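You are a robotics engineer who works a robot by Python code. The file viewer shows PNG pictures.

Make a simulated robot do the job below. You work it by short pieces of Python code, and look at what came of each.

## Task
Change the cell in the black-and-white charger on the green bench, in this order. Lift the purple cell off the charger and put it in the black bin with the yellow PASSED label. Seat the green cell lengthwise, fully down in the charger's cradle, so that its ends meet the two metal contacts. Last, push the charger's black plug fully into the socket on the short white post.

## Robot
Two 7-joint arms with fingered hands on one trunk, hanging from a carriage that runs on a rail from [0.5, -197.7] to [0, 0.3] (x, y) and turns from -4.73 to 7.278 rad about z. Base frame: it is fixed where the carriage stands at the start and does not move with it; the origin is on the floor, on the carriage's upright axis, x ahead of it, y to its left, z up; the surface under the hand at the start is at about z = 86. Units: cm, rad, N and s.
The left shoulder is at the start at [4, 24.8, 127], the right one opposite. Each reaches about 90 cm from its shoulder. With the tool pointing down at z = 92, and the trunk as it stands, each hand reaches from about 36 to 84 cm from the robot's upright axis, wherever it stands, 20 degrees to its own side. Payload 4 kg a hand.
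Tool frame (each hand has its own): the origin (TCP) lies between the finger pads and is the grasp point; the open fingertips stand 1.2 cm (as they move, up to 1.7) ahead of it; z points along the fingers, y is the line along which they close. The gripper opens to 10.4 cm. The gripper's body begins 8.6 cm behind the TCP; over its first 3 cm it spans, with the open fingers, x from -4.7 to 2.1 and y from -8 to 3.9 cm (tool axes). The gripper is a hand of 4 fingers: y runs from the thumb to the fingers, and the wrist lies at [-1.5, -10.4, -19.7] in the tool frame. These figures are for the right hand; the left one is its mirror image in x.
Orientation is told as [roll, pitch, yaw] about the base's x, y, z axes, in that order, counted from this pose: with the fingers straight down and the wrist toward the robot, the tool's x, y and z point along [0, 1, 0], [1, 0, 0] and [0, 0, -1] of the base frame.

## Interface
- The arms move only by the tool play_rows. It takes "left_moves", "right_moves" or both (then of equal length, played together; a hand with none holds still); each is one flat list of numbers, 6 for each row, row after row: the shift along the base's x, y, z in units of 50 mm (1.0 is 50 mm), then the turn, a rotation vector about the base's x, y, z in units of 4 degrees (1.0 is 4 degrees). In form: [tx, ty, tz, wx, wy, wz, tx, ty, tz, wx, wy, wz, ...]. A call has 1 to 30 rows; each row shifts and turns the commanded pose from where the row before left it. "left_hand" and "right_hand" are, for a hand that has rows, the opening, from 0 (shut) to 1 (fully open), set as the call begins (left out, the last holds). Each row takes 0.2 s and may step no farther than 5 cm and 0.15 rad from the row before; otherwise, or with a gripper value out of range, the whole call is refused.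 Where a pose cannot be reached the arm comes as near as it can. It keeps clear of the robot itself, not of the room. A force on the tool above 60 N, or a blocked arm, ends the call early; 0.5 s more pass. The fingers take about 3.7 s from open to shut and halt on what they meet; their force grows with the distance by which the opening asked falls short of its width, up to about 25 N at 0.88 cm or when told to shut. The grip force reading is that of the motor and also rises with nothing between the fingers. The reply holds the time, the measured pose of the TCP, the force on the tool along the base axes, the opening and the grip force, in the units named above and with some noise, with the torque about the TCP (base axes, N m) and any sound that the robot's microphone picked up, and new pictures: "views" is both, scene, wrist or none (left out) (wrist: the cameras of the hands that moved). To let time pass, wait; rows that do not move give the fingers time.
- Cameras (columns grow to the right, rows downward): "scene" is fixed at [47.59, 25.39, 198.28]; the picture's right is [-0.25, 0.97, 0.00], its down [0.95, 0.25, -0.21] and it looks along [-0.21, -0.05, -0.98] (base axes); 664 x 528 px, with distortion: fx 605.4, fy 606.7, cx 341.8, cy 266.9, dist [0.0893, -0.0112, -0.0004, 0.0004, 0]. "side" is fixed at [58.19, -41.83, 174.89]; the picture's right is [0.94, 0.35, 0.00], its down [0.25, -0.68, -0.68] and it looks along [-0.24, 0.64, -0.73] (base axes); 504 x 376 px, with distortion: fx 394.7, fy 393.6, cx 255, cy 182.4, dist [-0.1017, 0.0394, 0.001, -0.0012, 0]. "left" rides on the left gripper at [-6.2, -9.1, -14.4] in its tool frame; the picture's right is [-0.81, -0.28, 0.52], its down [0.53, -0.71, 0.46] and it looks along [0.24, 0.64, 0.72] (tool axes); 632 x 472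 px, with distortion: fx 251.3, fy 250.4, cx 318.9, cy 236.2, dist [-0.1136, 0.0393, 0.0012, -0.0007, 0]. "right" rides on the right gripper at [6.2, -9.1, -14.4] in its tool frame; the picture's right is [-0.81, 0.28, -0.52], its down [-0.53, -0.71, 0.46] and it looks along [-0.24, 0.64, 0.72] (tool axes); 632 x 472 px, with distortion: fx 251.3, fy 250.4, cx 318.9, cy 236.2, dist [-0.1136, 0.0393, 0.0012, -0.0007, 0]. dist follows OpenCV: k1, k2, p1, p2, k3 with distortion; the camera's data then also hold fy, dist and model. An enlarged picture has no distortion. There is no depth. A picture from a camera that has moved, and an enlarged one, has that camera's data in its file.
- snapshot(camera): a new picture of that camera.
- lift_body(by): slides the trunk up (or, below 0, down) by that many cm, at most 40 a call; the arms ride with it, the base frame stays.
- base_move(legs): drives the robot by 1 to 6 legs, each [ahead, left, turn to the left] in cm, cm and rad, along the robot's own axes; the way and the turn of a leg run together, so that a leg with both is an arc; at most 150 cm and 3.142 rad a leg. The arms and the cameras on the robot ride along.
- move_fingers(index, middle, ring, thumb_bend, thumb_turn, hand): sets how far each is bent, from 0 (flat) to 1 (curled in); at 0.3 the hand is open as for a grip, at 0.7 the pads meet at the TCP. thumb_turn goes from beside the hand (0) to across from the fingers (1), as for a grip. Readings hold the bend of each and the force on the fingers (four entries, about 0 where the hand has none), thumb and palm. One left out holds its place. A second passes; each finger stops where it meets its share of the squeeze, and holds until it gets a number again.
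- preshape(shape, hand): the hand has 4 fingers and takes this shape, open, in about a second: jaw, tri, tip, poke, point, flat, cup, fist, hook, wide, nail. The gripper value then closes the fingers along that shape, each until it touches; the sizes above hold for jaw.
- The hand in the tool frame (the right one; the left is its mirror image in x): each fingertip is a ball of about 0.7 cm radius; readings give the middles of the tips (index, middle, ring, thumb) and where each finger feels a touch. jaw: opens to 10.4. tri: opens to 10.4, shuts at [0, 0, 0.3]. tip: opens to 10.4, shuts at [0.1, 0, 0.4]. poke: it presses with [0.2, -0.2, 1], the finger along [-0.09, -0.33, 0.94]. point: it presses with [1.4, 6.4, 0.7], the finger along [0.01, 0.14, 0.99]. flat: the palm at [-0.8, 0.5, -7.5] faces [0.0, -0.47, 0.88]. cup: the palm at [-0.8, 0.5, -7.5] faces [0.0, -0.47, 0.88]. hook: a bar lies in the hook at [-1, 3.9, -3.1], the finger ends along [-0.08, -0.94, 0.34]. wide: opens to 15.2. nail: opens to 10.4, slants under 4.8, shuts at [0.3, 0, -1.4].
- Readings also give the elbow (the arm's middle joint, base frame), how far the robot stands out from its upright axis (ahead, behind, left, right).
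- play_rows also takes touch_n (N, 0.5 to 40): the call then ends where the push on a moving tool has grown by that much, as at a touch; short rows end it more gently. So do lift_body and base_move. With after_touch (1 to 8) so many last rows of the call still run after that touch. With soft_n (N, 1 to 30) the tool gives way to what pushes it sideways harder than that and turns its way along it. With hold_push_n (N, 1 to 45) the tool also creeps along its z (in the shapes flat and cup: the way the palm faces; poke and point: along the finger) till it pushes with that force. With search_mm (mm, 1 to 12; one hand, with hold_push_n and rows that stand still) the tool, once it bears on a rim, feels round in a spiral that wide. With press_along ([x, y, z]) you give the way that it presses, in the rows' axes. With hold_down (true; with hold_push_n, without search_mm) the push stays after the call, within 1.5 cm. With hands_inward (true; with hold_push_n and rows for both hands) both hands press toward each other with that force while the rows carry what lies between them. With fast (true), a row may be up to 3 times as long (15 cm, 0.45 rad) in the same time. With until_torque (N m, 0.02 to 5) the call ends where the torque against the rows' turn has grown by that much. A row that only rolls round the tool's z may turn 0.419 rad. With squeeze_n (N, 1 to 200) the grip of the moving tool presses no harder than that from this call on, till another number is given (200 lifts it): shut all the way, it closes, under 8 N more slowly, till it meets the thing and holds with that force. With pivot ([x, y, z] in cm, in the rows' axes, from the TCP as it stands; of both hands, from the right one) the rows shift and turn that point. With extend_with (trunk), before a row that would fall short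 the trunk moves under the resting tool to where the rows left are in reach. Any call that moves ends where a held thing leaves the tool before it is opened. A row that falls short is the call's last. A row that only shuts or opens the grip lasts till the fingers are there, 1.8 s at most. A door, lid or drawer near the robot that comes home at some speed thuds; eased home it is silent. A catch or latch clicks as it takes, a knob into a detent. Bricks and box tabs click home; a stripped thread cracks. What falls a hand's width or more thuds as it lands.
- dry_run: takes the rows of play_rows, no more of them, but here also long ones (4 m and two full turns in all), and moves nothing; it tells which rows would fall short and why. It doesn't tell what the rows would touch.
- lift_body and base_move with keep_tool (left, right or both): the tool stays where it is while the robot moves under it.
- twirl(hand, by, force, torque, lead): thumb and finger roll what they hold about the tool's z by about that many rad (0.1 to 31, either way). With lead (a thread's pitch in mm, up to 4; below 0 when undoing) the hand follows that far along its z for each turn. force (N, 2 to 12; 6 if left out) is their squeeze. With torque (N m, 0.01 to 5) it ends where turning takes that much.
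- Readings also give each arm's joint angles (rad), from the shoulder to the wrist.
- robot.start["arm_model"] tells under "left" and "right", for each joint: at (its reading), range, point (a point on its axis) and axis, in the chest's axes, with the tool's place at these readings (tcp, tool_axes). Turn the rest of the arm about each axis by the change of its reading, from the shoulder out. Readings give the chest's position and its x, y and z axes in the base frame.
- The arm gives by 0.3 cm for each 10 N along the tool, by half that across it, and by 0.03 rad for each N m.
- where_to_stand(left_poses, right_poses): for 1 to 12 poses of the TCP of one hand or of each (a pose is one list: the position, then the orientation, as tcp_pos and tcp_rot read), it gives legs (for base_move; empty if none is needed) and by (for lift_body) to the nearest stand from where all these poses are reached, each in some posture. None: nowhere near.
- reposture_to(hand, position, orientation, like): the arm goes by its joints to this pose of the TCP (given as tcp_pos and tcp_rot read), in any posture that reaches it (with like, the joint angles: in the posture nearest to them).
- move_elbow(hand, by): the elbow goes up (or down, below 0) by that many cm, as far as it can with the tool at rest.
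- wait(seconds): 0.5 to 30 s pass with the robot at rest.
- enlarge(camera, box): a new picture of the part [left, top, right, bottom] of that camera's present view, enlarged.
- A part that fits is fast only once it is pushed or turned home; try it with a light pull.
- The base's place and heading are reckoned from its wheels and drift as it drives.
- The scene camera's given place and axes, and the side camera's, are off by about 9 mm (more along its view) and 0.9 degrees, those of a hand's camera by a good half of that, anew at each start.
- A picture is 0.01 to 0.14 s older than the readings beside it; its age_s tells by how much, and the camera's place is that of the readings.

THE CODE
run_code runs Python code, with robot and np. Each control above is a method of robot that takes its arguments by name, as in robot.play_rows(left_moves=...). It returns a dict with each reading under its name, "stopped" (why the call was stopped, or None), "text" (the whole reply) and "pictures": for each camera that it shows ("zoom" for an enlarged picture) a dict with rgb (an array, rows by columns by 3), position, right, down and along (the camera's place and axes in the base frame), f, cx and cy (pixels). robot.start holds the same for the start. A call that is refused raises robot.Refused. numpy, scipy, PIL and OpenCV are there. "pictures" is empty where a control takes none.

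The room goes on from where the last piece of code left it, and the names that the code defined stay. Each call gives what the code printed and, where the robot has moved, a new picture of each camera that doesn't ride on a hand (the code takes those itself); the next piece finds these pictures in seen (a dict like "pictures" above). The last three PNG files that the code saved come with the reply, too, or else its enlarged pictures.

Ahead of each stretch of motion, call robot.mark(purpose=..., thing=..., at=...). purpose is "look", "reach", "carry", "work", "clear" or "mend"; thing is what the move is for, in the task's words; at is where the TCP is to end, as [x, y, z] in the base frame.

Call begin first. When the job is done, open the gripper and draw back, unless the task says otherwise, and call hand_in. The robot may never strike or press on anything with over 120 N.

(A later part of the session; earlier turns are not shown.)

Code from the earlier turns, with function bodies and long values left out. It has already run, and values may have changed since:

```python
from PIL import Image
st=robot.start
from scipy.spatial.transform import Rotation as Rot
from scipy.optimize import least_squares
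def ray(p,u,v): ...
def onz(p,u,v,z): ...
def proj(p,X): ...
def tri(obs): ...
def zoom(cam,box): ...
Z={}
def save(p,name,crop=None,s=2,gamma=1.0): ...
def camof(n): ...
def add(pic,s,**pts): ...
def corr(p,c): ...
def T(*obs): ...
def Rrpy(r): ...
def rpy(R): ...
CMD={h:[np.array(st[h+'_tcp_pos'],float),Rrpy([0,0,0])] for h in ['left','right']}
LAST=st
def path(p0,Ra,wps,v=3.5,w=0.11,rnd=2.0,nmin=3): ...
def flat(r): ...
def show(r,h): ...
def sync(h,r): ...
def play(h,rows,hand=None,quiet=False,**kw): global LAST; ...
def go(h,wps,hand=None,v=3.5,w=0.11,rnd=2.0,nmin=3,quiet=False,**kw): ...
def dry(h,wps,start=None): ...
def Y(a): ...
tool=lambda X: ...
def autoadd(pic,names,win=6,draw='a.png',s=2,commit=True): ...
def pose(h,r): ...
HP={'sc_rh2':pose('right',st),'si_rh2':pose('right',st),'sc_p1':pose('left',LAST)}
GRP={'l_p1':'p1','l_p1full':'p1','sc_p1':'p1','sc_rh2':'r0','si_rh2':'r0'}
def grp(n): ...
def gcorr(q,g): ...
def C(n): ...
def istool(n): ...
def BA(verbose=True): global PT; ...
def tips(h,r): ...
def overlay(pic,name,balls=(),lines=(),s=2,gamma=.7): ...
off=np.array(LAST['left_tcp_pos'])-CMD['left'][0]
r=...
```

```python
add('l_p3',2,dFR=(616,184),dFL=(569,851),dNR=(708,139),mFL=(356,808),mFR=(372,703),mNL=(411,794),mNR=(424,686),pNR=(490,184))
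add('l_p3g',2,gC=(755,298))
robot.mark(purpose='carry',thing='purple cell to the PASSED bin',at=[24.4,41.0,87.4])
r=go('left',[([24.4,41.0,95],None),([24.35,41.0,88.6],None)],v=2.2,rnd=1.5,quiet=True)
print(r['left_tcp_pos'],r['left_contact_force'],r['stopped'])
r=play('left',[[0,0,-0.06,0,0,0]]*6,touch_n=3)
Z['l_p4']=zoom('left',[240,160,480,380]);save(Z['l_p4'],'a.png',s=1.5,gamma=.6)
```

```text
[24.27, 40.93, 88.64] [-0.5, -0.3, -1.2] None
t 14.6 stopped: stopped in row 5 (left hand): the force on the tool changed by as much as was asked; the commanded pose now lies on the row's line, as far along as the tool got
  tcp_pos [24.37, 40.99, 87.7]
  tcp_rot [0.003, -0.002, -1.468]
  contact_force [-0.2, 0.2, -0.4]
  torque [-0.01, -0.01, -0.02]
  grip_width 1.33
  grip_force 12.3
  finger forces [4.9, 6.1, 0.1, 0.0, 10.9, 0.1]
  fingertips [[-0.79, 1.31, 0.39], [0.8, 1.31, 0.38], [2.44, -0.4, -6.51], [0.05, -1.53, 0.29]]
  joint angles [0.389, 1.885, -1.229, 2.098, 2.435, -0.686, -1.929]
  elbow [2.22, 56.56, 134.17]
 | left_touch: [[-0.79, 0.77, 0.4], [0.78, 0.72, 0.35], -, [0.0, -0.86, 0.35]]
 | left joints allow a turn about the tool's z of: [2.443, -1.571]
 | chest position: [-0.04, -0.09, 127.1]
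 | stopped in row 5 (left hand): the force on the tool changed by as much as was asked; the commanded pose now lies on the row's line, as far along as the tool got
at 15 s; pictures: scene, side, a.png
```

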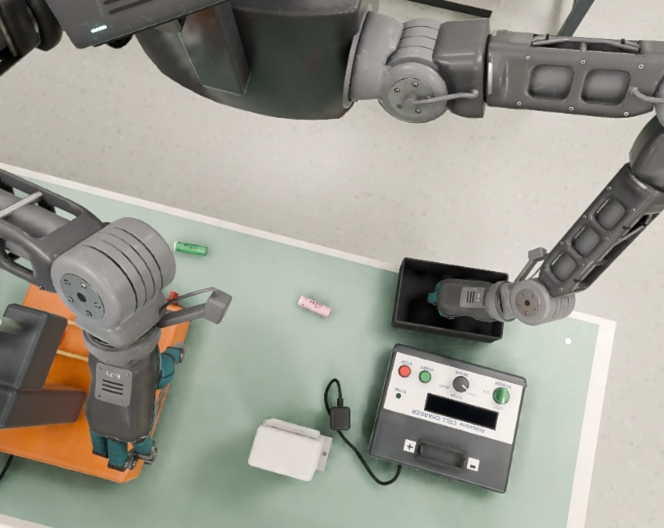

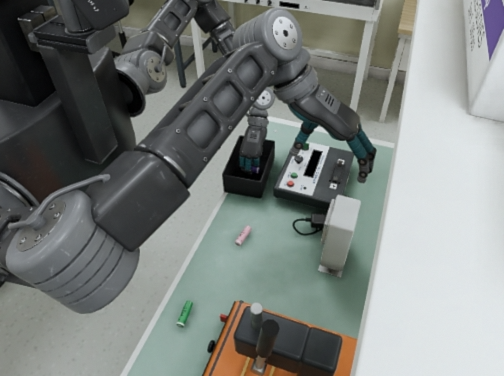

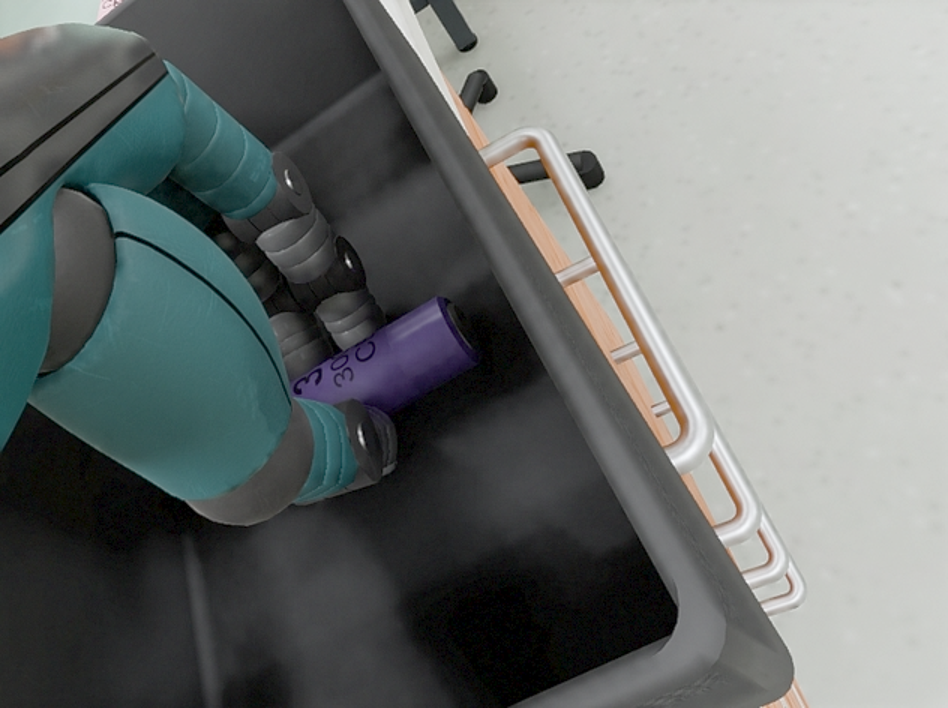

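```python
BA(['pNL','mNL','hL','gC','bNL'])
gA=onz(C('sc_gr'),206,243,86.95);gB=onz(C('sc_gr'),399,275,86.95);gc=onz(C('sc_gr'),304,259,86.95);print(gA,gB,gc,np.degrees(np.arctan2(-(gB-gA)[0],(gB-gA)[1])))
robot.mark(purpose='clear',thing='purple cell',at=[24.4,41.0,97])
r=play('left',np.zeros((1,6)),hand=0.38,quiet=True);print(r['left_grip_width'],r['left_finger forces'])
robot.mark(purpose='reach',thing='green cell',at=[gc[0],gc[1],87.35])
rows,_,_=path(*CMD['left'],[([24.4,41,97.5],None),([38,22,97.5],Y(-50)),([33.5,1,96],Y(-15)),([gc[0],gc[1],92],Y(5))],v=3.2,w=0.11,rnd=1.8)
print(len(rows))
dr=robot.dry_run(left_moves=flat(rows));print(dr['text'])
if 'every row is in reach' in dr['text']:
    r=play('left',rows)
    Z['l_p5']=zoom('left',[240,160,480,380]);GRP['l_p5']='p5'
    overlay('l_p5','a.png',[(gA,.2),(gB,.2),(gc,.9)]+[(x,.7) for x in tips('left',LAST)])
```

```text
scene [ 0.98  -0.084 -1.168] [ 0.266 -0.228 -0.316]
side [-0.107 -0.003  0.415] [ 0.51  -0.435  0.641]
left [-0.14   0.24  -0.054] [ 0.44  -0.267  0.139]
right [-0.425  0.073 -0.528] [ 0.081 -0.357 -0.033]
l0 [ 0.007 -0.015  0.003] [-0.04  -0.047  0.047]
p1 [-0.027  0.027 -0.045] [0.028 0.01  0.005]
p3 [ 0.025 -0.005  0.042] [-0.026 -0.078 -0.078]
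r0 [-0.002 -0.015 -0.003] [0.03  0.014 0.028]
bNL [53.876 26.055 86.155] [0.133 0.128 0.403]
gC [27.223 -9.271 86.727] [0.151 0.201 0.342]
hL [52.928 20.532 98.427] [0.132 0.126 0.328]
mNL [50.523 51.011 90.969] [0.123 0.094 0.341]
pNL [50.509 40.034 91.006] [0.117 0.095 0.331]
rms 0.5048605819334583
[ 27.571 -12.401  86.95 ] [26.987 -6.083 86.95 ] [27.267 -9.192 86.95 ] 5.280161736539559
3.95 [0.1, 0.0, 0.0, 0.0, 0.0, 0.0]
24
every row is in reach
left fingertips at the last pose, as now bent (base frame): [[29.9, -9.7, 91.7], [29.9, -8.1, 91.7], [26.3, -6.7, 97.7], [24.5, -9.4, 91.8]]
t 21.3 stopped: stopped in row 23 (left hand): the arm was blocked (forearm on something outside); the commanded pose is now the measured one
  tcp_pos [30.73, -3.33, 94.08]
  tcp_rot [0.0, 0.004, -0.099]
  contact_force [-1.0, -0.6, 0.1]
  torque [0.01, -0.03, -0.04]
  grip_width 3.98
  grip_force 0.1
  finger forces [0.0, 0.1, 0.1, 0.1, 0.0, 0.0]
  fingertips [[-0.81, 2.62, 0.35], [0.85, 2.68, 0.44], [2.52, -0.73, -5.46], [0.03, -2.8, 0.3]]
  joint angles [0.307, 0.225, -1.187, 2.3, -0.213, -1.902, 1.025]
  elbow [14.94, 29.09, 96.63]
 | left joints allow a turn about the tool's z of: [4.712, -0.524]
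 | the left forearm leant on something, up to 20 N
 | chest position: [0.02, 0.12, 127.05]
 | stops so far: 1
 | stopped in row 23 (left hand): the arm was blocked (forearm on something outside); the commanded pose is now the measured one
at 21 s; pictures: scene, side, a.png
```

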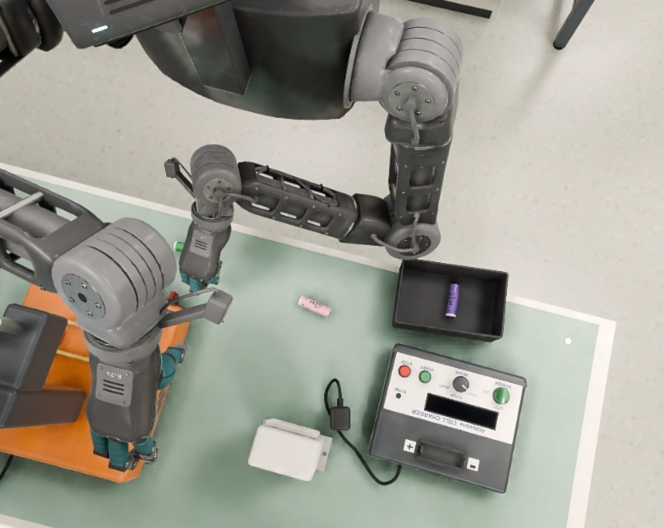

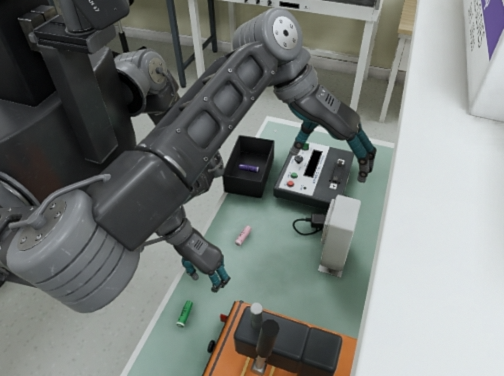

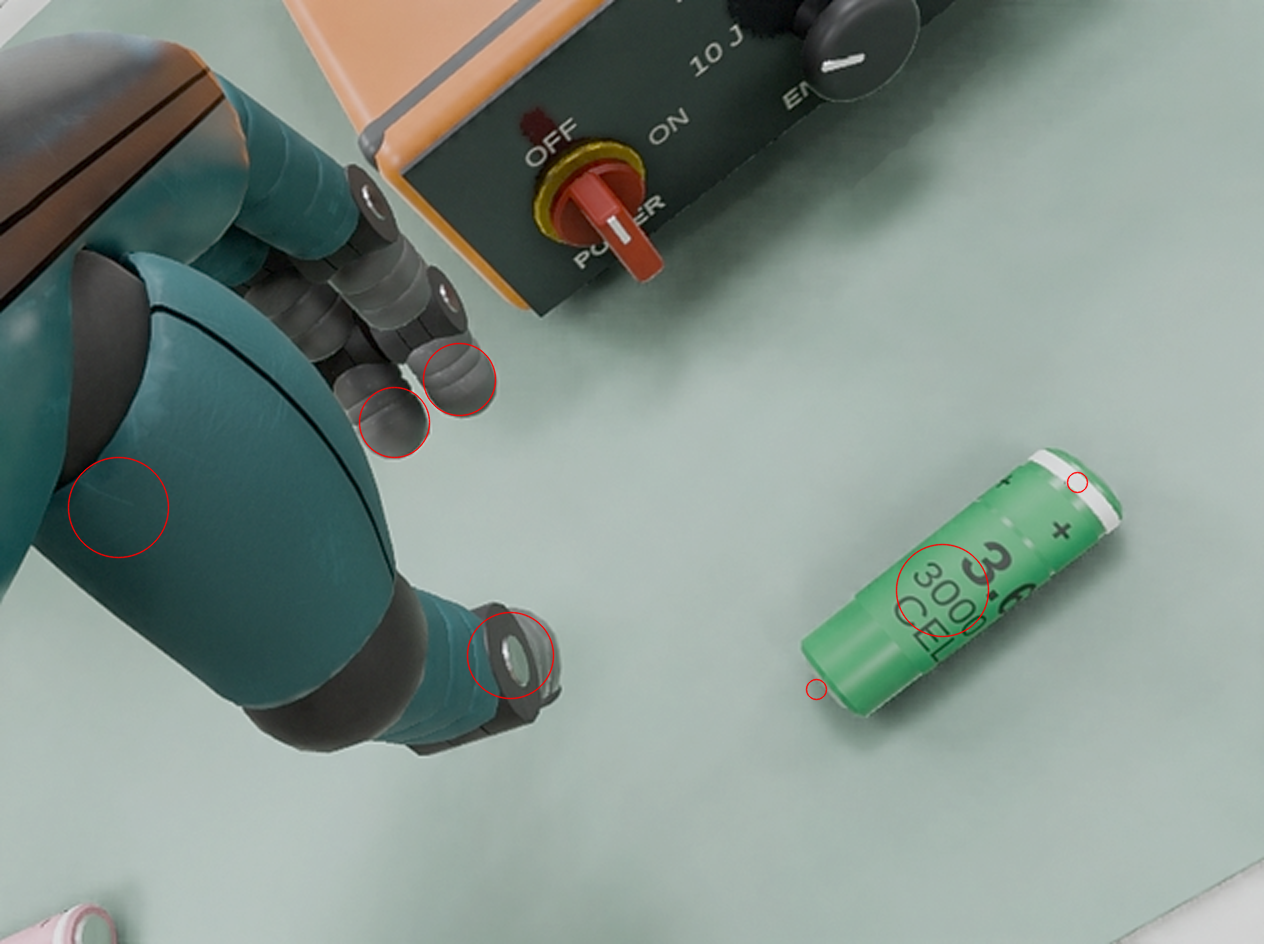

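```python
Z['sc_bin2']=zoom('scene',[380,240,520,352])
Z['sc_bin3']=zoom('scene',[340,195,520,352])
a=np.concatenate([Z['sc_bin']['rgb'],Z['sc_bin2']['rgb']],1);Image.fromarray((255*(a/255.)**.6).astype(np.uint8)).save('a.png')
save(Z['sc_bin3'],'b.png',s=1.5,gamma=.7)
AM=st['arm_model']
def fk(h,q,chest=None):
    m=AM[h];chest=np.array(LAST['chest position']) if chest is None else chest
    Rm=np.eye(3);t=np.zeros(3);pts=[];axs=[]
    for i in range(7):
        p=np.array(m['point'][i]);ax=np.array(m['axis'][i]);ax=ax/np.linalg.norm(ax)
        pts.append(Rm@p+t+chest);axs.append(Rm@ax)
        Ri=Rot.from_rotvec(ax*(q[i]-m['at'][i])).as_matrix()
        t=t+Rm@(p-Ri@p);Rm=Rm@Ri
    return Rm@np.array(m['tcp'])+t+chest,Rm@np.array(m['tool_axes']).T,np.array(pts),np.array(axs)
p,R,pts,axs=fk('left',LAST['left_joint angles']);print(p,rpy(R),pts[3],pts[5])
def ik(h,P,R,q0,ez=None,chest=None,lim=True):
    rg=np.array(AM[h]['range'])
    def f(q):
        p,Rr,pts,_=fk(h,q,chest)
        r=list(p-P)+list(20*Rot.from_matrix(Rr@R.T).as_rotvec())+list(0.01*(q-q0))
        if ez is not None:r.append(0.2*(pts[3][2]-ez))
        return r
    q0=np.clip(q0,rg[:,0]+1e-3,rg[:,1]-1e-3)
    s=least_squares(f,q0,bounds=(rg[:,0],rg[:,1]) if lim else (-np.inf,np.inf))
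    return s.x,np.linalg.norm(s.fun[:6]),fk(h,s.x,chest)[2][3]
for nm,P,R in [('now',CMD['left'][0],CMD['left'][1]),('green',np.array([27.25,-9.25,87.3]),Y(5))]:
  for dz in [0,10]:
    q=np.array(LAST['left_joint angles'])
    for ez in [97,102,107,112,117,122,130]:
        q,e,el=ik('left',P,R,q,ez+dz,np.array([0,0,127.05+dz]));print(nm,dz,q,round(e,2),el)
```

```text
[30.648 -3.427 94.134] [-0.003  0.004 -0.101] [14.858 29.406 96.639] [ 20.492  -0.843 113.895]
now 0 [ 0.334  0.241 -1.201  2.302 -0.188 -1.907  1.052] 0.0 [15.602 29.783 97.   ]
now 0 [ 0.645  0.324 -1.4    2.302  0.073 -1.923  1.359] 0.0 [ 23.469  32.287 102.   ]
now 0 [ 0.882  0.345 -1.56   2.302  0.26  -1.888  1.579] 0.0 [ 28.395  32.893 107.   ]
now 0 [ 1.088  0.333 -1.699  2.302  0.409 -1.829  1.758] 0.0 [ 31.857  32.554 112.   ]
now 0 [ 1.275  0.299 -1.823  2.302  0.534 -1.752  1.912] 0.0 [ 34.269  31.536 117.   ]
now 0 [ 1.448  0.246 -1.932  2.302  0.641 -1.661  2.049] 0.0 [ 35.789  29.943 122.   ]
now 0 [ 1.708  0.126 -2.083  2.302  0.785 -1.487  2.249] 0.0 [ 36.427  26.235 130.   ]
now 10 [ 0.281  0.347 -1.293  2.125 -0.237 -1.636  1.192] 0.0 [ 13.548  33.074 107.   ]
now 10 [ 0.639  0.391 -1.587  2.125 -0.007 -1.674  1.505] 0.0 [ 22.543  34.358 112.   ]
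now 10 [ 0.902  0.361 -1.802  2.125  0.162 -1.657  1.735] 0.0 [ 28.193  33.481 117.   ]
now 10 [ 1.118  0.293 -1.976  2.125  0.304 -1.61   1.931] 0.0 [ 32.128  31.498 122.   ]
now 10 [ 1.305  0.199 -2.12   2.125  0.428 -1.542  2.109] 0.0 [ 34.763  28.675 127.   ]
now 10 [ 1.474  0.082 -2.242  2.125  0.538 -1.453  2.278] 0.0 [ 36.196  25.076 132.   ]
now 10 [ 1.736 -0.165 -2.405  2.125  0.695 -1.258  2.558] 0.0 [ 35.609  17.457 140.   ]
green 0 [ 0.387  0.104 -1.453  2.026 -0.267 -1.934  1.436] 0.0 [16.611 25.155 97.   ]
green 0 [ 0.703  0.108 -1.661  2.026  0.058 -1.965  1.75 ] 0.0 [ 24.843  25.289 102.   ]
green 0 [ 0.931  0.071 -1.808  2.026  0.293 -1.928  1.977] 0.0 [ 29.684  24.136 107.   ]
green 0 [ 1.123  0.012 -1.927  2.027  0.483 -1.857  2.159] 0.0 [ 32.799  22.329 112.   ]
green 0 [ 1.296 -0.063 -2.026  2.027  0.644 -1.762  2.312] 0.0 [ 34.629  20.034 117.   ]
green 0 [ 1.461 -0.152 -2.111  2.027  0.785 -1.648  2.445] 0.0 [ 35.305  17.301 122.   ]
green 0 [ 1.732 -0.332 -2.222  2.027  0.988 -1.418  2.632] 0.0 [ 33.789  11.943 130.   ]
green 10 [ 0.394  0.149 -1.565  1.805 -0.252 -1.705  1.614] 0.0 [ 16.489  26.607 107.   ]
green 10 [ 0.72   0.105 -1.844  1.805  0.059 -1.734  1.919] 0.0 [ 24.843  25.295 112.   ]
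green 10 [ 0.949  0.017 -2.035  1.805  0.291 -1.694  2.146] 0.0 [ 29.598  22.618 117.   ]
green 10 [ 1.139 -0.097 -2.187  1.805  0.486 -1.616  2.337] 0.0 [ 32.35  19.18 122.  ]
green 10 [ 1.309 -0.234 -2.315  1.806  0.659 -1.507  2.506] 0.0 [ 33.44   15.112 127.   ]
green 10 [ 1.477 -0.399 -2.428  1.806  0.823 -1.362  2.665] 0.0 [ 32.771  10.376 132.   ]
green 10 [ 1.511 -0.401 -2.433  1.823  0.837 -1.325  2.678] 0.5 [ 32.892  10.315 132.958]
at 21 s; pictures: a.png, b.png
```

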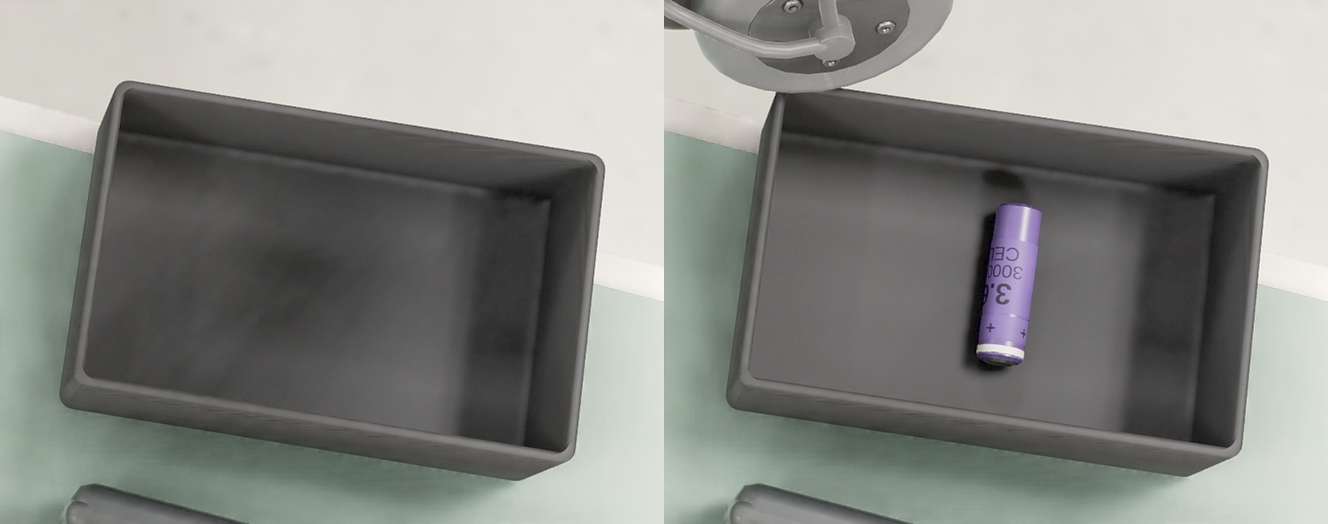

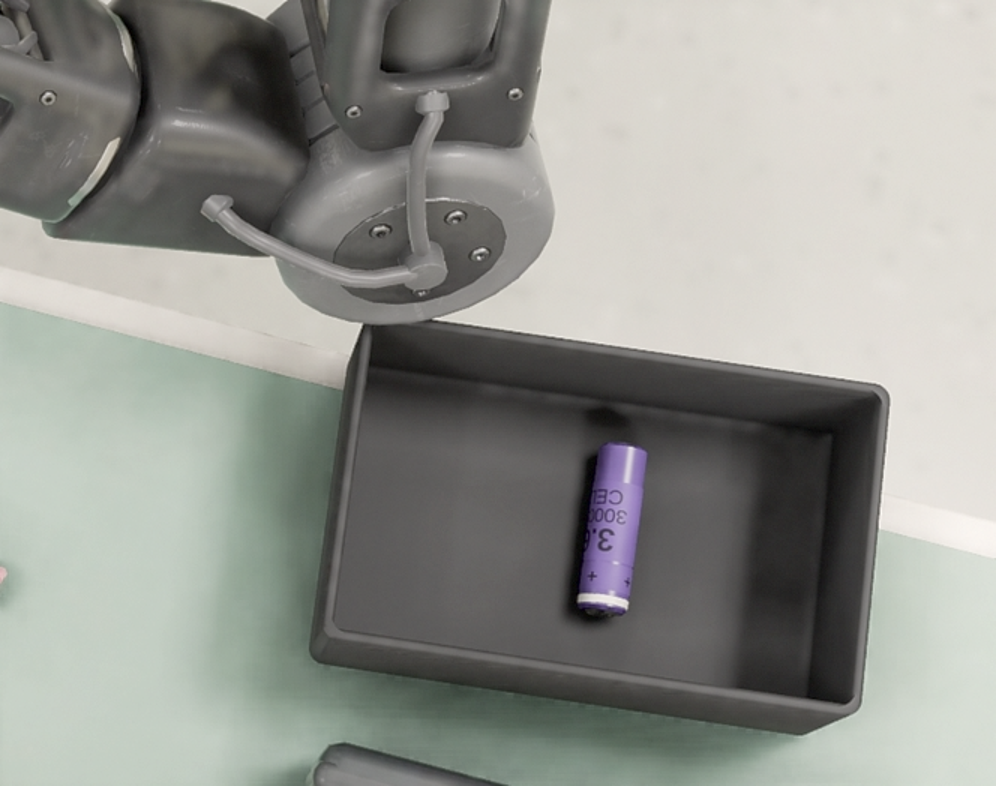

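```python
robot.mark(purpose='mend',thing='left elbow clear of the bin',at=[30.7,-3.3,94.1])
r=robot.lift_body(by=9,keep_tool='both');LAST=r;show(r,'left');print(r['right_tcp_pos'],r['right_elbow']);sync('left',r);sync('right',r)
Z['l_p6']=zoom('left',[300,200,520,380]);GRP['l_p6']='p6'
overlay('l_p6','a.png',[(gA,.2),(gB,.2),(gc,.9)]+[(x,.7) for x in tips('left',LAST)])
dry('left',[([27.25,-9.25,91],Y(5)),([27.25,-9.25,87.2],None)])
```

```text
t 23.1 stopped: None
  tcp_pos [30.67, -3.57, 94.02]
  tcp_rot [-0.001, 0.005, -0.104]
  contact_force [-0.1, -0.4, -0.7]
  torque [-0.01, 0.04, 0.02]
  grip_width 3.98
  grip_force 0.1
  finger forces [0.1, 0.0, 0.0, 0.0, 0.1, 0.0]
  fingertips [[-0.81, 2.62, 0.35], [0.85, 2.68, 0.44], [2.52, -0.73, -5.46], [0.03, -2.8, 0.3]]
  joint angles [0.232, 0.323, -1.244, 2.145, -0.265, -1.649, 1.129]
  elbow [12.36, 32.21, 105.63]
 | the left forearm leant on something, up to 10 N
 | chest position: [-0.04, 0.05, 136.05]
 | stops so far: 1
[52.5, 6.74, 130.47] [34.36, -29.15, 147.23]
every row is in reach
left fingertips at the last pose, as now bent (base frame): [[29.9, -9.8, 87.0], [29.9, -8.2, 87.0], [26.3, -6.8, 92.9], [24.5, -9.4, 87.1]]
at 23 s; pictures: scene, side, a.png
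```

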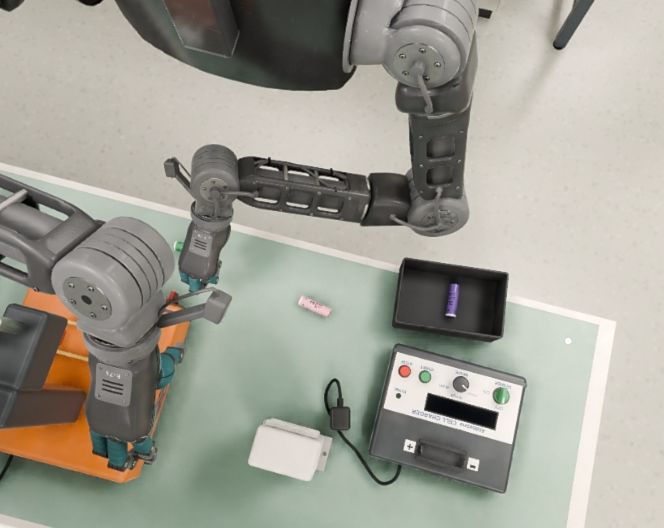

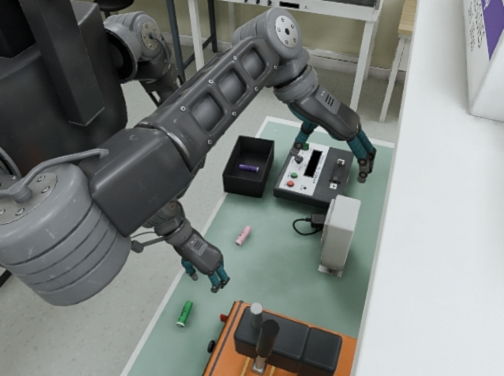

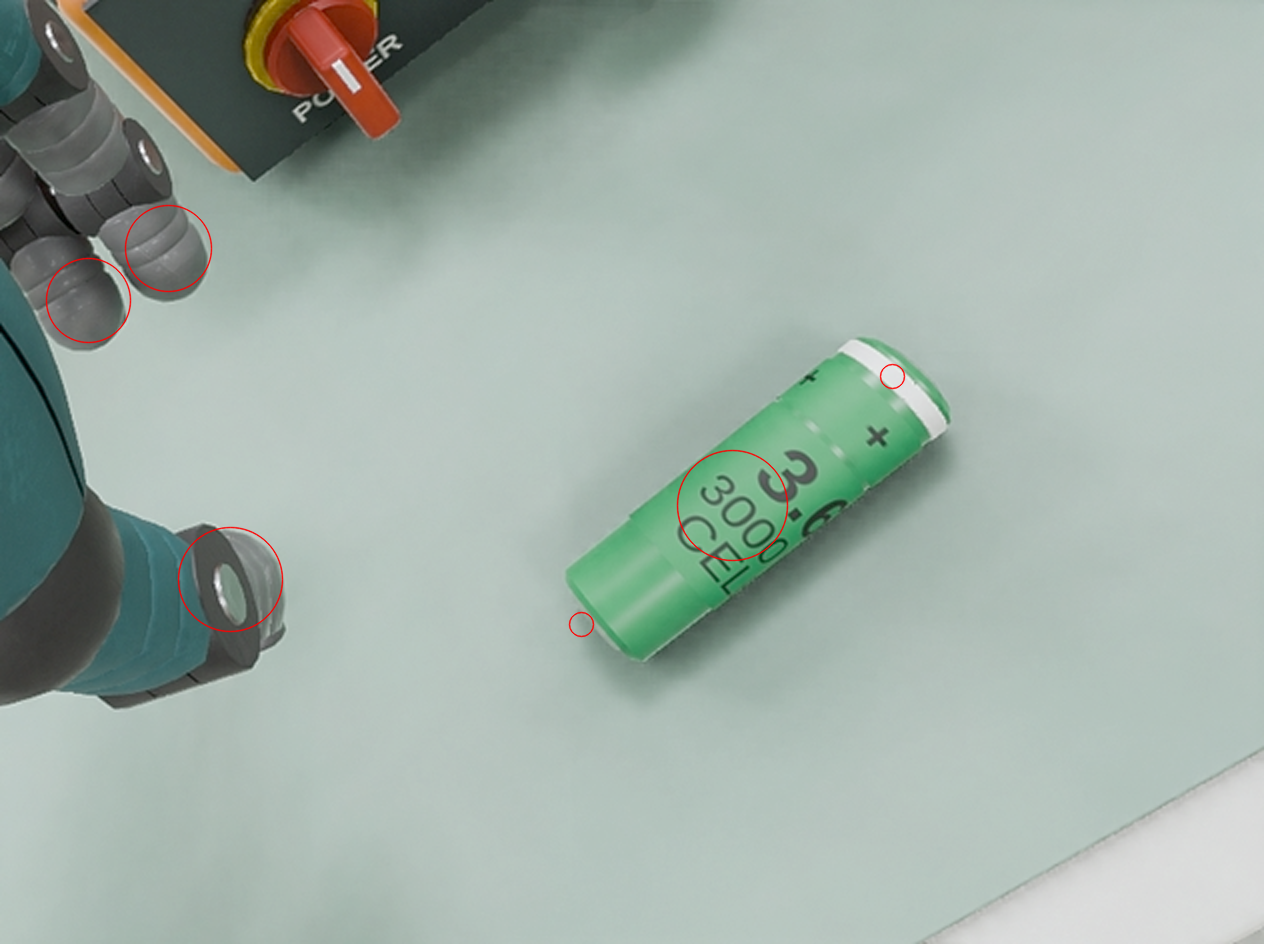

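```python
a_=onz(C('l_p6'),606/2,620/2,86.9);b_=onz(C('l_p6'),897/2,380/2,86.9);print(a_,b_,(a_+b_)/2,np.linalg.norm(a_-b_),np.degrees(np.arctan2(-(a_-b_)[0],(a_-b_)[1])))
ax=(b_-a_)/np.linalg.norm(b_-a_);g2=a_+ax*3.2;print(g2)
g=(g2*2+gc)/3
robot.mark(purpose='reach',thing='green cell',at=[g[0],g[1],87.45])
r=go('left',[([g[0],g[1],90.8],Y(5.2)),([g[0],g[1],87.48],None)],v=1.5,w=0.06,rnd=0.8)
Z['l_p7']=zoom('left',[270,190,450,350]);GRP['l_p7']='p7'
overlay('l_p7','a.png',[(a_,.2),(b_,.2),(g,.9)]+[(x,.7) for x in tips('left',LAST)])
```

```text
[26.84  -6.458 86.9  ] [ 27.48  -12.416  86.9  ] [27.16  -9.437 86.9  ] 5.992352147996353 6.132812447727769
[27.181 -9.639 86.9  ]
t 25.5 stopped: None
  tcp_pos [27.2, -9.43, 87.67]
  tcp_rot [-0.001, 0.0, 0.096]
  contact_force [0.2, -0.5, -0.6]
  torque [0.01, -0.01, -0.01]
  grip_width 3.98
  grip_force 0.0
  finger forces [0.1, 0.0, 0.0, 0.0, 0.1, 0.1]
  fingertips [[-0.81, 2.62, 0.35], [0.85, 2.68, 0.44], [2.52, -0.73, -5.46], [0.03, -2.8, 0.3]]
  joint angles [0.145, 0.11, -1.346, 1.833, -0.476, -1.66, 1.381]
  elbow [9.32, 25.45, 103.8]
 | left joints allow a turn about the tool's z of: [4.887, -0.524]
 | chest position: [-0.03, 0.04, 136.09]
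 | stops so far: 1
at 26 s; pictures: scene, side, a.png
```

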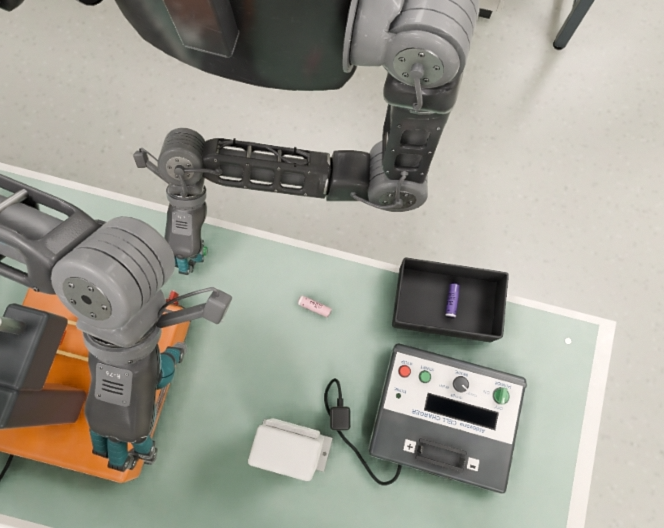

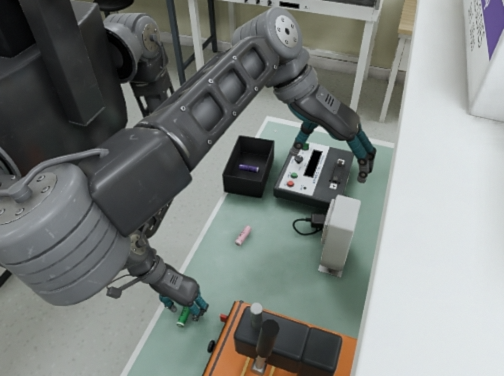

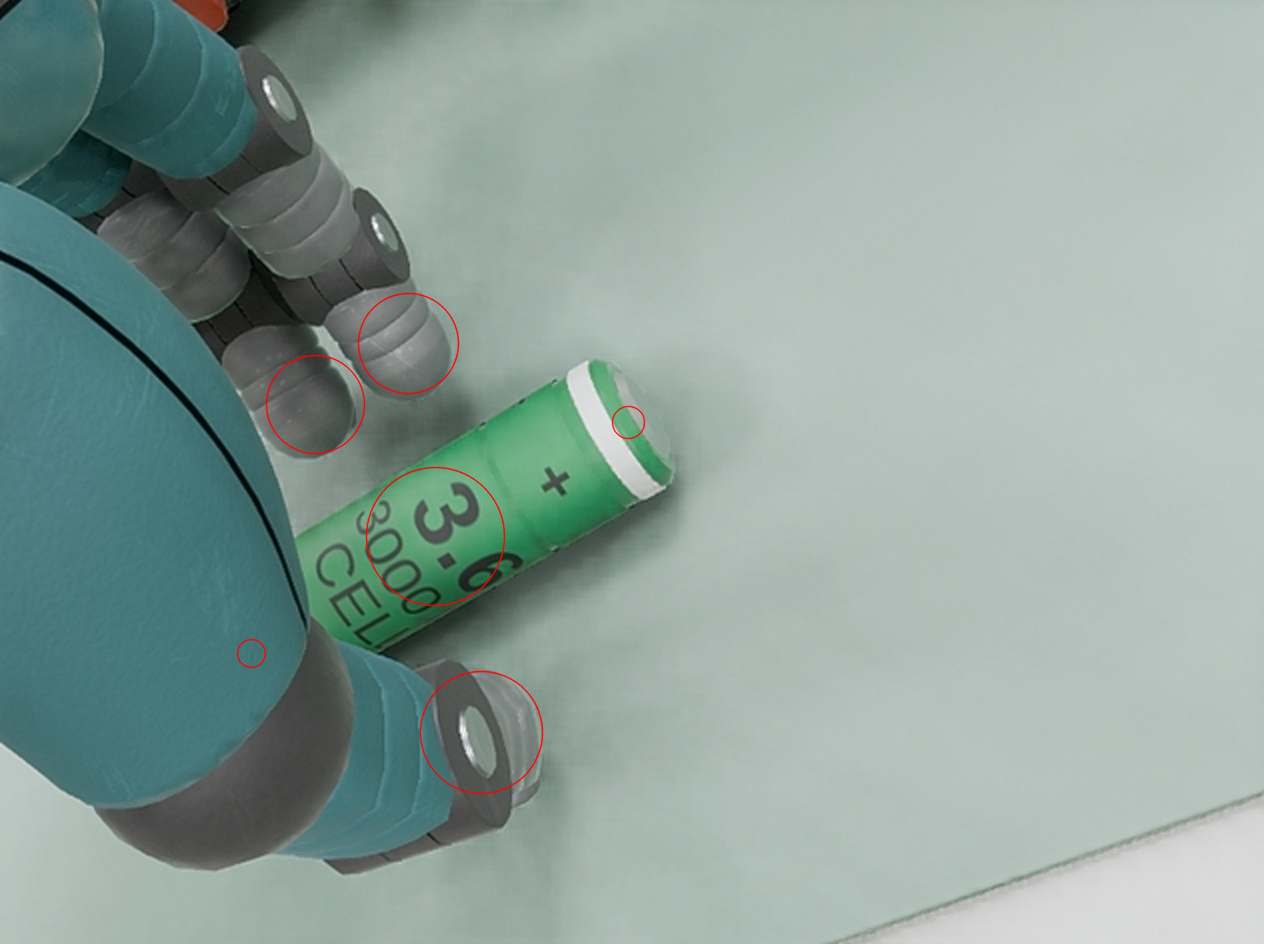

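```python
robot.mark(purpose='reach',thing='green cell',at=[27.2,-9.5,87.4])
r=play('left',[[0,-0.01,-0.03,0,0,0]]*2+[[0]*6]*4,hand=0.0,squeeze_n=14)
Z['l_p8']=zoom('left',[270,190,450,350]);GRP['l_p8']='p8'
overlay('l_p8','a.png',[(a_,.2),(b_,.2),(g,.9)]+[(x,.7) for x in tips('left',LAST)])
Z['si_p8']=zoom('side',[145,272,229,335]);save(Z['si_p8'],'b.png',s=2)
for uv in [(184,262),(180,281),(461,337),(457,357),(164,360),(160,380),(439,437),(435,456)]: print(uv,onz(C('sc_cr'),*uv,91.65))
print('rail top',T(('sc_cr',184,262),('r_ch',185/2,411/2),('si_cr',524/2,477/2),('l_p3',474/2,258/2)))
c3=lambda u,v:(130+(u+.5)/3-.5,230+(v+.5)/3-.5)
l3=lambda u,v:(100+(u+.5)/3-.5,70+(v+.5)/3-.5)
print('+ top near',T(('sc_cr',*c3(202,229)),('l_cr',*l3(773,200)),('l_p3',395/2,283/2)))
print('+ top far',T(('sc_cr',*c3(171,360)),('l_cr',*l3(708,106)),('l_p3',366/2,297/2)))
print('+ knee far',T(('sc_cr',*c3(195,362)),('l_cr',*l3(693,160)),('l_p3',395/2,316/2)))
print('- top near',T(('sc_cr',*c3(970,444)),('l_cr',*l3(166,517)),('l_p3',323/2,641/2)))
print('- top far',T(('sc_cr',*c3(941,572)),('l_cr',*l3(120,438)),('l_p3',288/2,655/2)))
print('- knee far',T(('sc_cr',*c3(870,549)),('l_cr',*l3(160,448)),('l_p3',340/2,620/2)))
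print('- foot far',onz(C('sc_cr'),*c3(842,535),91.0))
```

```text
t 27.2 stopped: None
  tcp_pos [27.17, -9.51, 87.43]
  tcp_rot [-0.001, 0.0, 0.096]
  contact_force [0.3, -0.5, 0.4]
  torque [-0.01, 0.0, 0.0]
  grip_width 1.33
  grip_force 14.2
  finger forces [5.1, 5.3, 0.1, 0.0, 10.4, 0.1]
  fingertips [[-0.85, 1.34, 0.39], [0.94, 1.33, 0.46], [2.54, -0.68, -5.69], [0.0, -1.35, 0.27]]
  joint angles [0.143, 0.108, -1.347, 1.824, -0.478, -1.653, 1.384]
  elbow [9.39, 25.36, 104.15]
 | left_mean force: [0.2, -0.11, 0.29]
 | left_touch: [[-0.87, 0.85, 0.41], [0.87, 0.82, 0.33], -, [-0.01, -0.9, 0.37]]
 | left joints allow a turn about the tool's z of: [4.887, -0.524]
 | chest position: [-0.04, 0.05, 136.08]
 | stops so far: 1
(184, 262) [49.781 40.474 91.65 ]
(180, 281) [50.317 40.484 91.65 ]
(461, 337) [49.753 48.515 91.65 ]
(457, 357) [50.313 48.523 91.65 ]
(164, 360) [52.526 40.544 91.65 ]
(160, 380) [53.082 40.56  91.65 ]
(439, 437) [52.553 48.497 91.65 ]
(435, 456) [53.08  48.499 91.65 ]
rail top (array([49.764, 40.493, 91.653]), array([0.03, 0.03, 0.02, 0.02]))
+ top near (array([50.771, 40.957, 92.984]), array([0.05, 0.09, 0.05]))
+ top far (array([52.042, 40.918, 92.976]), array([0.01, 0.02, 0.01]))
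+ knee far (array([52.041, 41.282, 92.116]), array([0.03, 0.01, 0.02]))
- top near (array([50.854, 48.204, 93.267]), array([0.02, 0.04, 0.03]))
- top far (array([52.026, 48.2  , 93.263]), array([0.02, 0.01, 0.02]))
- knee far (array([52.086, 47.763, 92.269]), array([0.08, 0.19, 0.12]))
- foot far [52.026 47.676 91.   ]
at 27 s; pictures: scene, side, a.png, b.png
```

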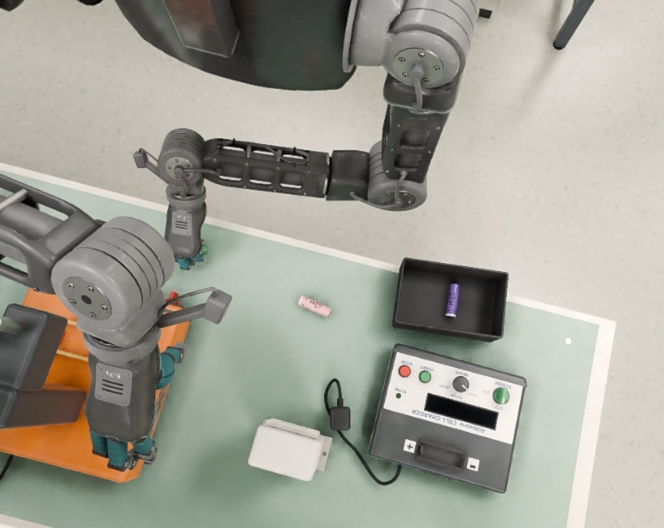

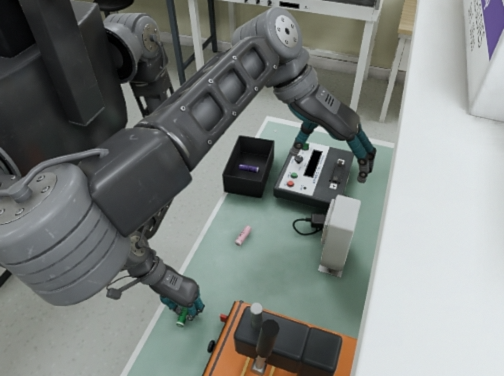

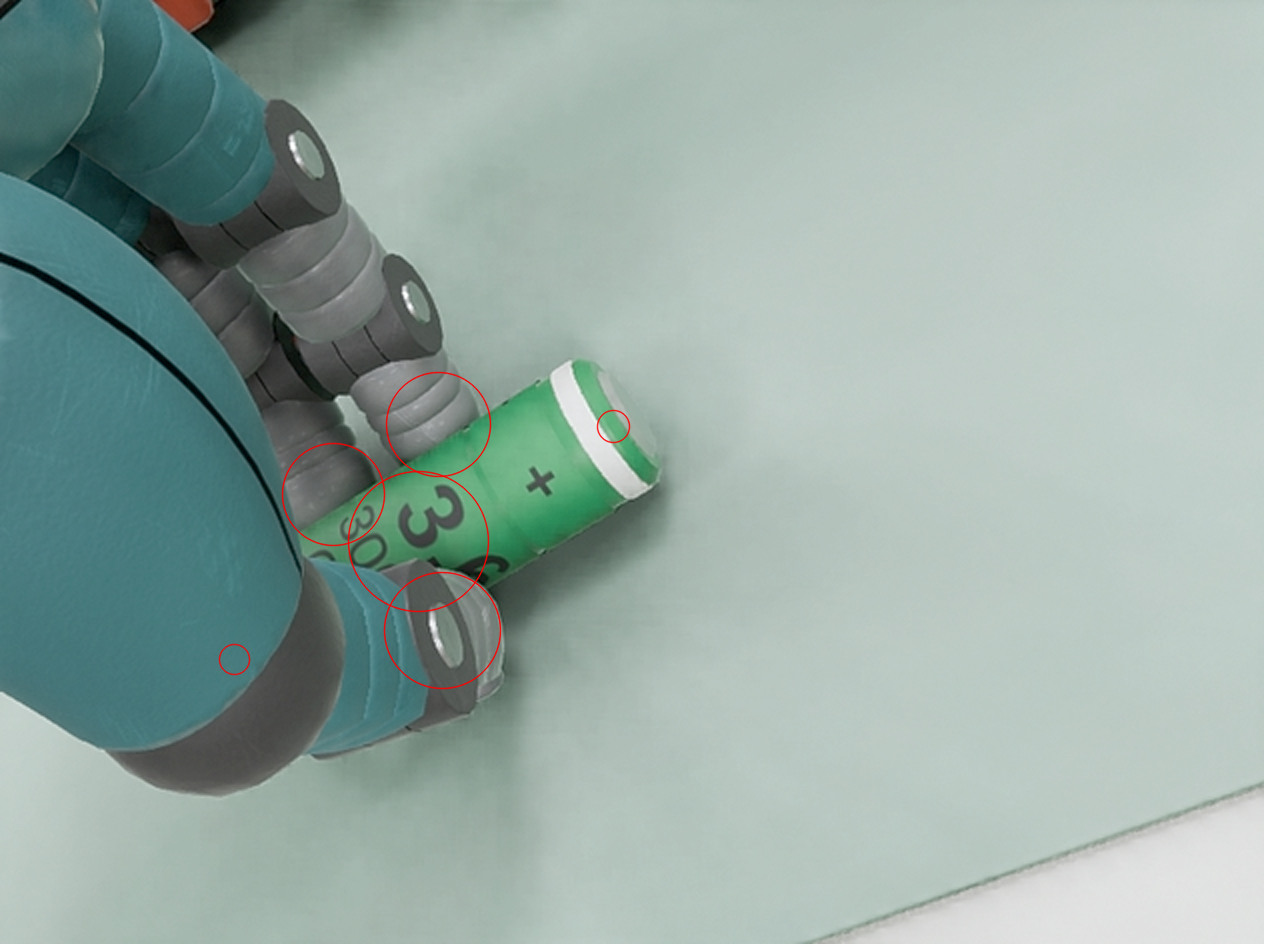

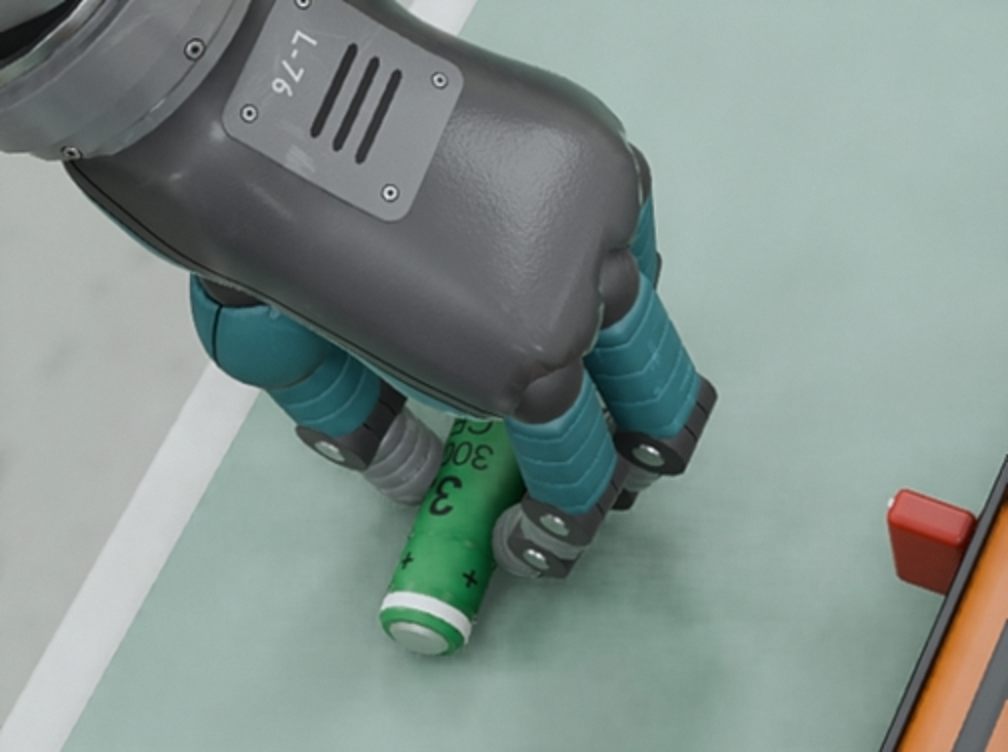

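```python
HP['si_p8']=pose('left',LAST);GRP['si_p8']='p8'
add('si_p8',2,tB=(249,112),tC=(439,79),tD=(390,192))
robot.mark(purpose='carry',thing='green cell to the cradle',at=[51.43,44.4,92.7])
rows,_,_=path(*CMD['left'],[([27.5,-9.0,93.5],None),([36,6,97],Y(0)),([43.5,28,98],None),([51.43,44.4,98],None),([51.43,44.4,95.3],None)],v=3.2,w=0.1,rnd=1.8)
dr=robot.dry_run(left_moves=flat(rows));print(len(rows),dr['text'])
if 'every row is in reach' in dr['text']:
    r=play('left',rows)
    Z['l_p9']=zoom('left',[270,190,450,350]);GRP['l_p9']='p9'
    overlay('l_p9','a.png',[(PT[n],.05) for n in ['pNL','pNR','pFL','pFR']]+[(x,.7) for x in tips('left',LAST)])
    Z['si_p9']=zoom('side',[300,125,384,188]);save(Z['si_p9'],'b.png',s=2,gamma=.7)
    Z['sc_p9']=zoom('scene',[390,395,500,483]);save(Z['sc_p9'],'c.png',s=1.5,gamma=.7)
```

```text
24 every row is in reach
left fingertips at the last pose, as now bent (base frame): [[52.8, 43.6, 95.1], [52.8, 45.4, 95.1], [50.8, 47.0, 101.2], [50.1, 44.5, 95.2]]
t 28.4 stopped: stopped in row 4 (left hand): the held thing left the tool; the commanded pose is now the measured one
  tcp_pos [28.72, -6.76, 93.91]
  tcp_rot [-0.002, 0.001, 0.083]
  contact_force [0.4, 0.5, 0.1]
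  torque [0.0, -0.03, 0.0]
  grip_width 0.0
  grip_force 2.1
  finger forces [0.0, 0.1, 0.0, 0.1, 0.1, 0.0]
  fingertips [[-0.92, 0.84, 0.36], [0.95, 0.49, 0.41], [2.43, -0.73, -5.59], [0.01, -0.66, 0.26]]
  joint angles [0.18, 0.164, -1.29, 2.042, -0.422, -1.78, 1.264]
  elbow [10.68, 27.05, 104.23]
 | left joints allow a turn about the tool's z of: [5.061, -0.524]
 | chest position: [-0.05, 0.06, 136.08]
 | stops so far: 1
 | stopped in row 4 (left hand): the held thing left the tool; the commanded pose is now the measured one
at 28 s; pictures: scene, side, a.png, b.png, c.png
```

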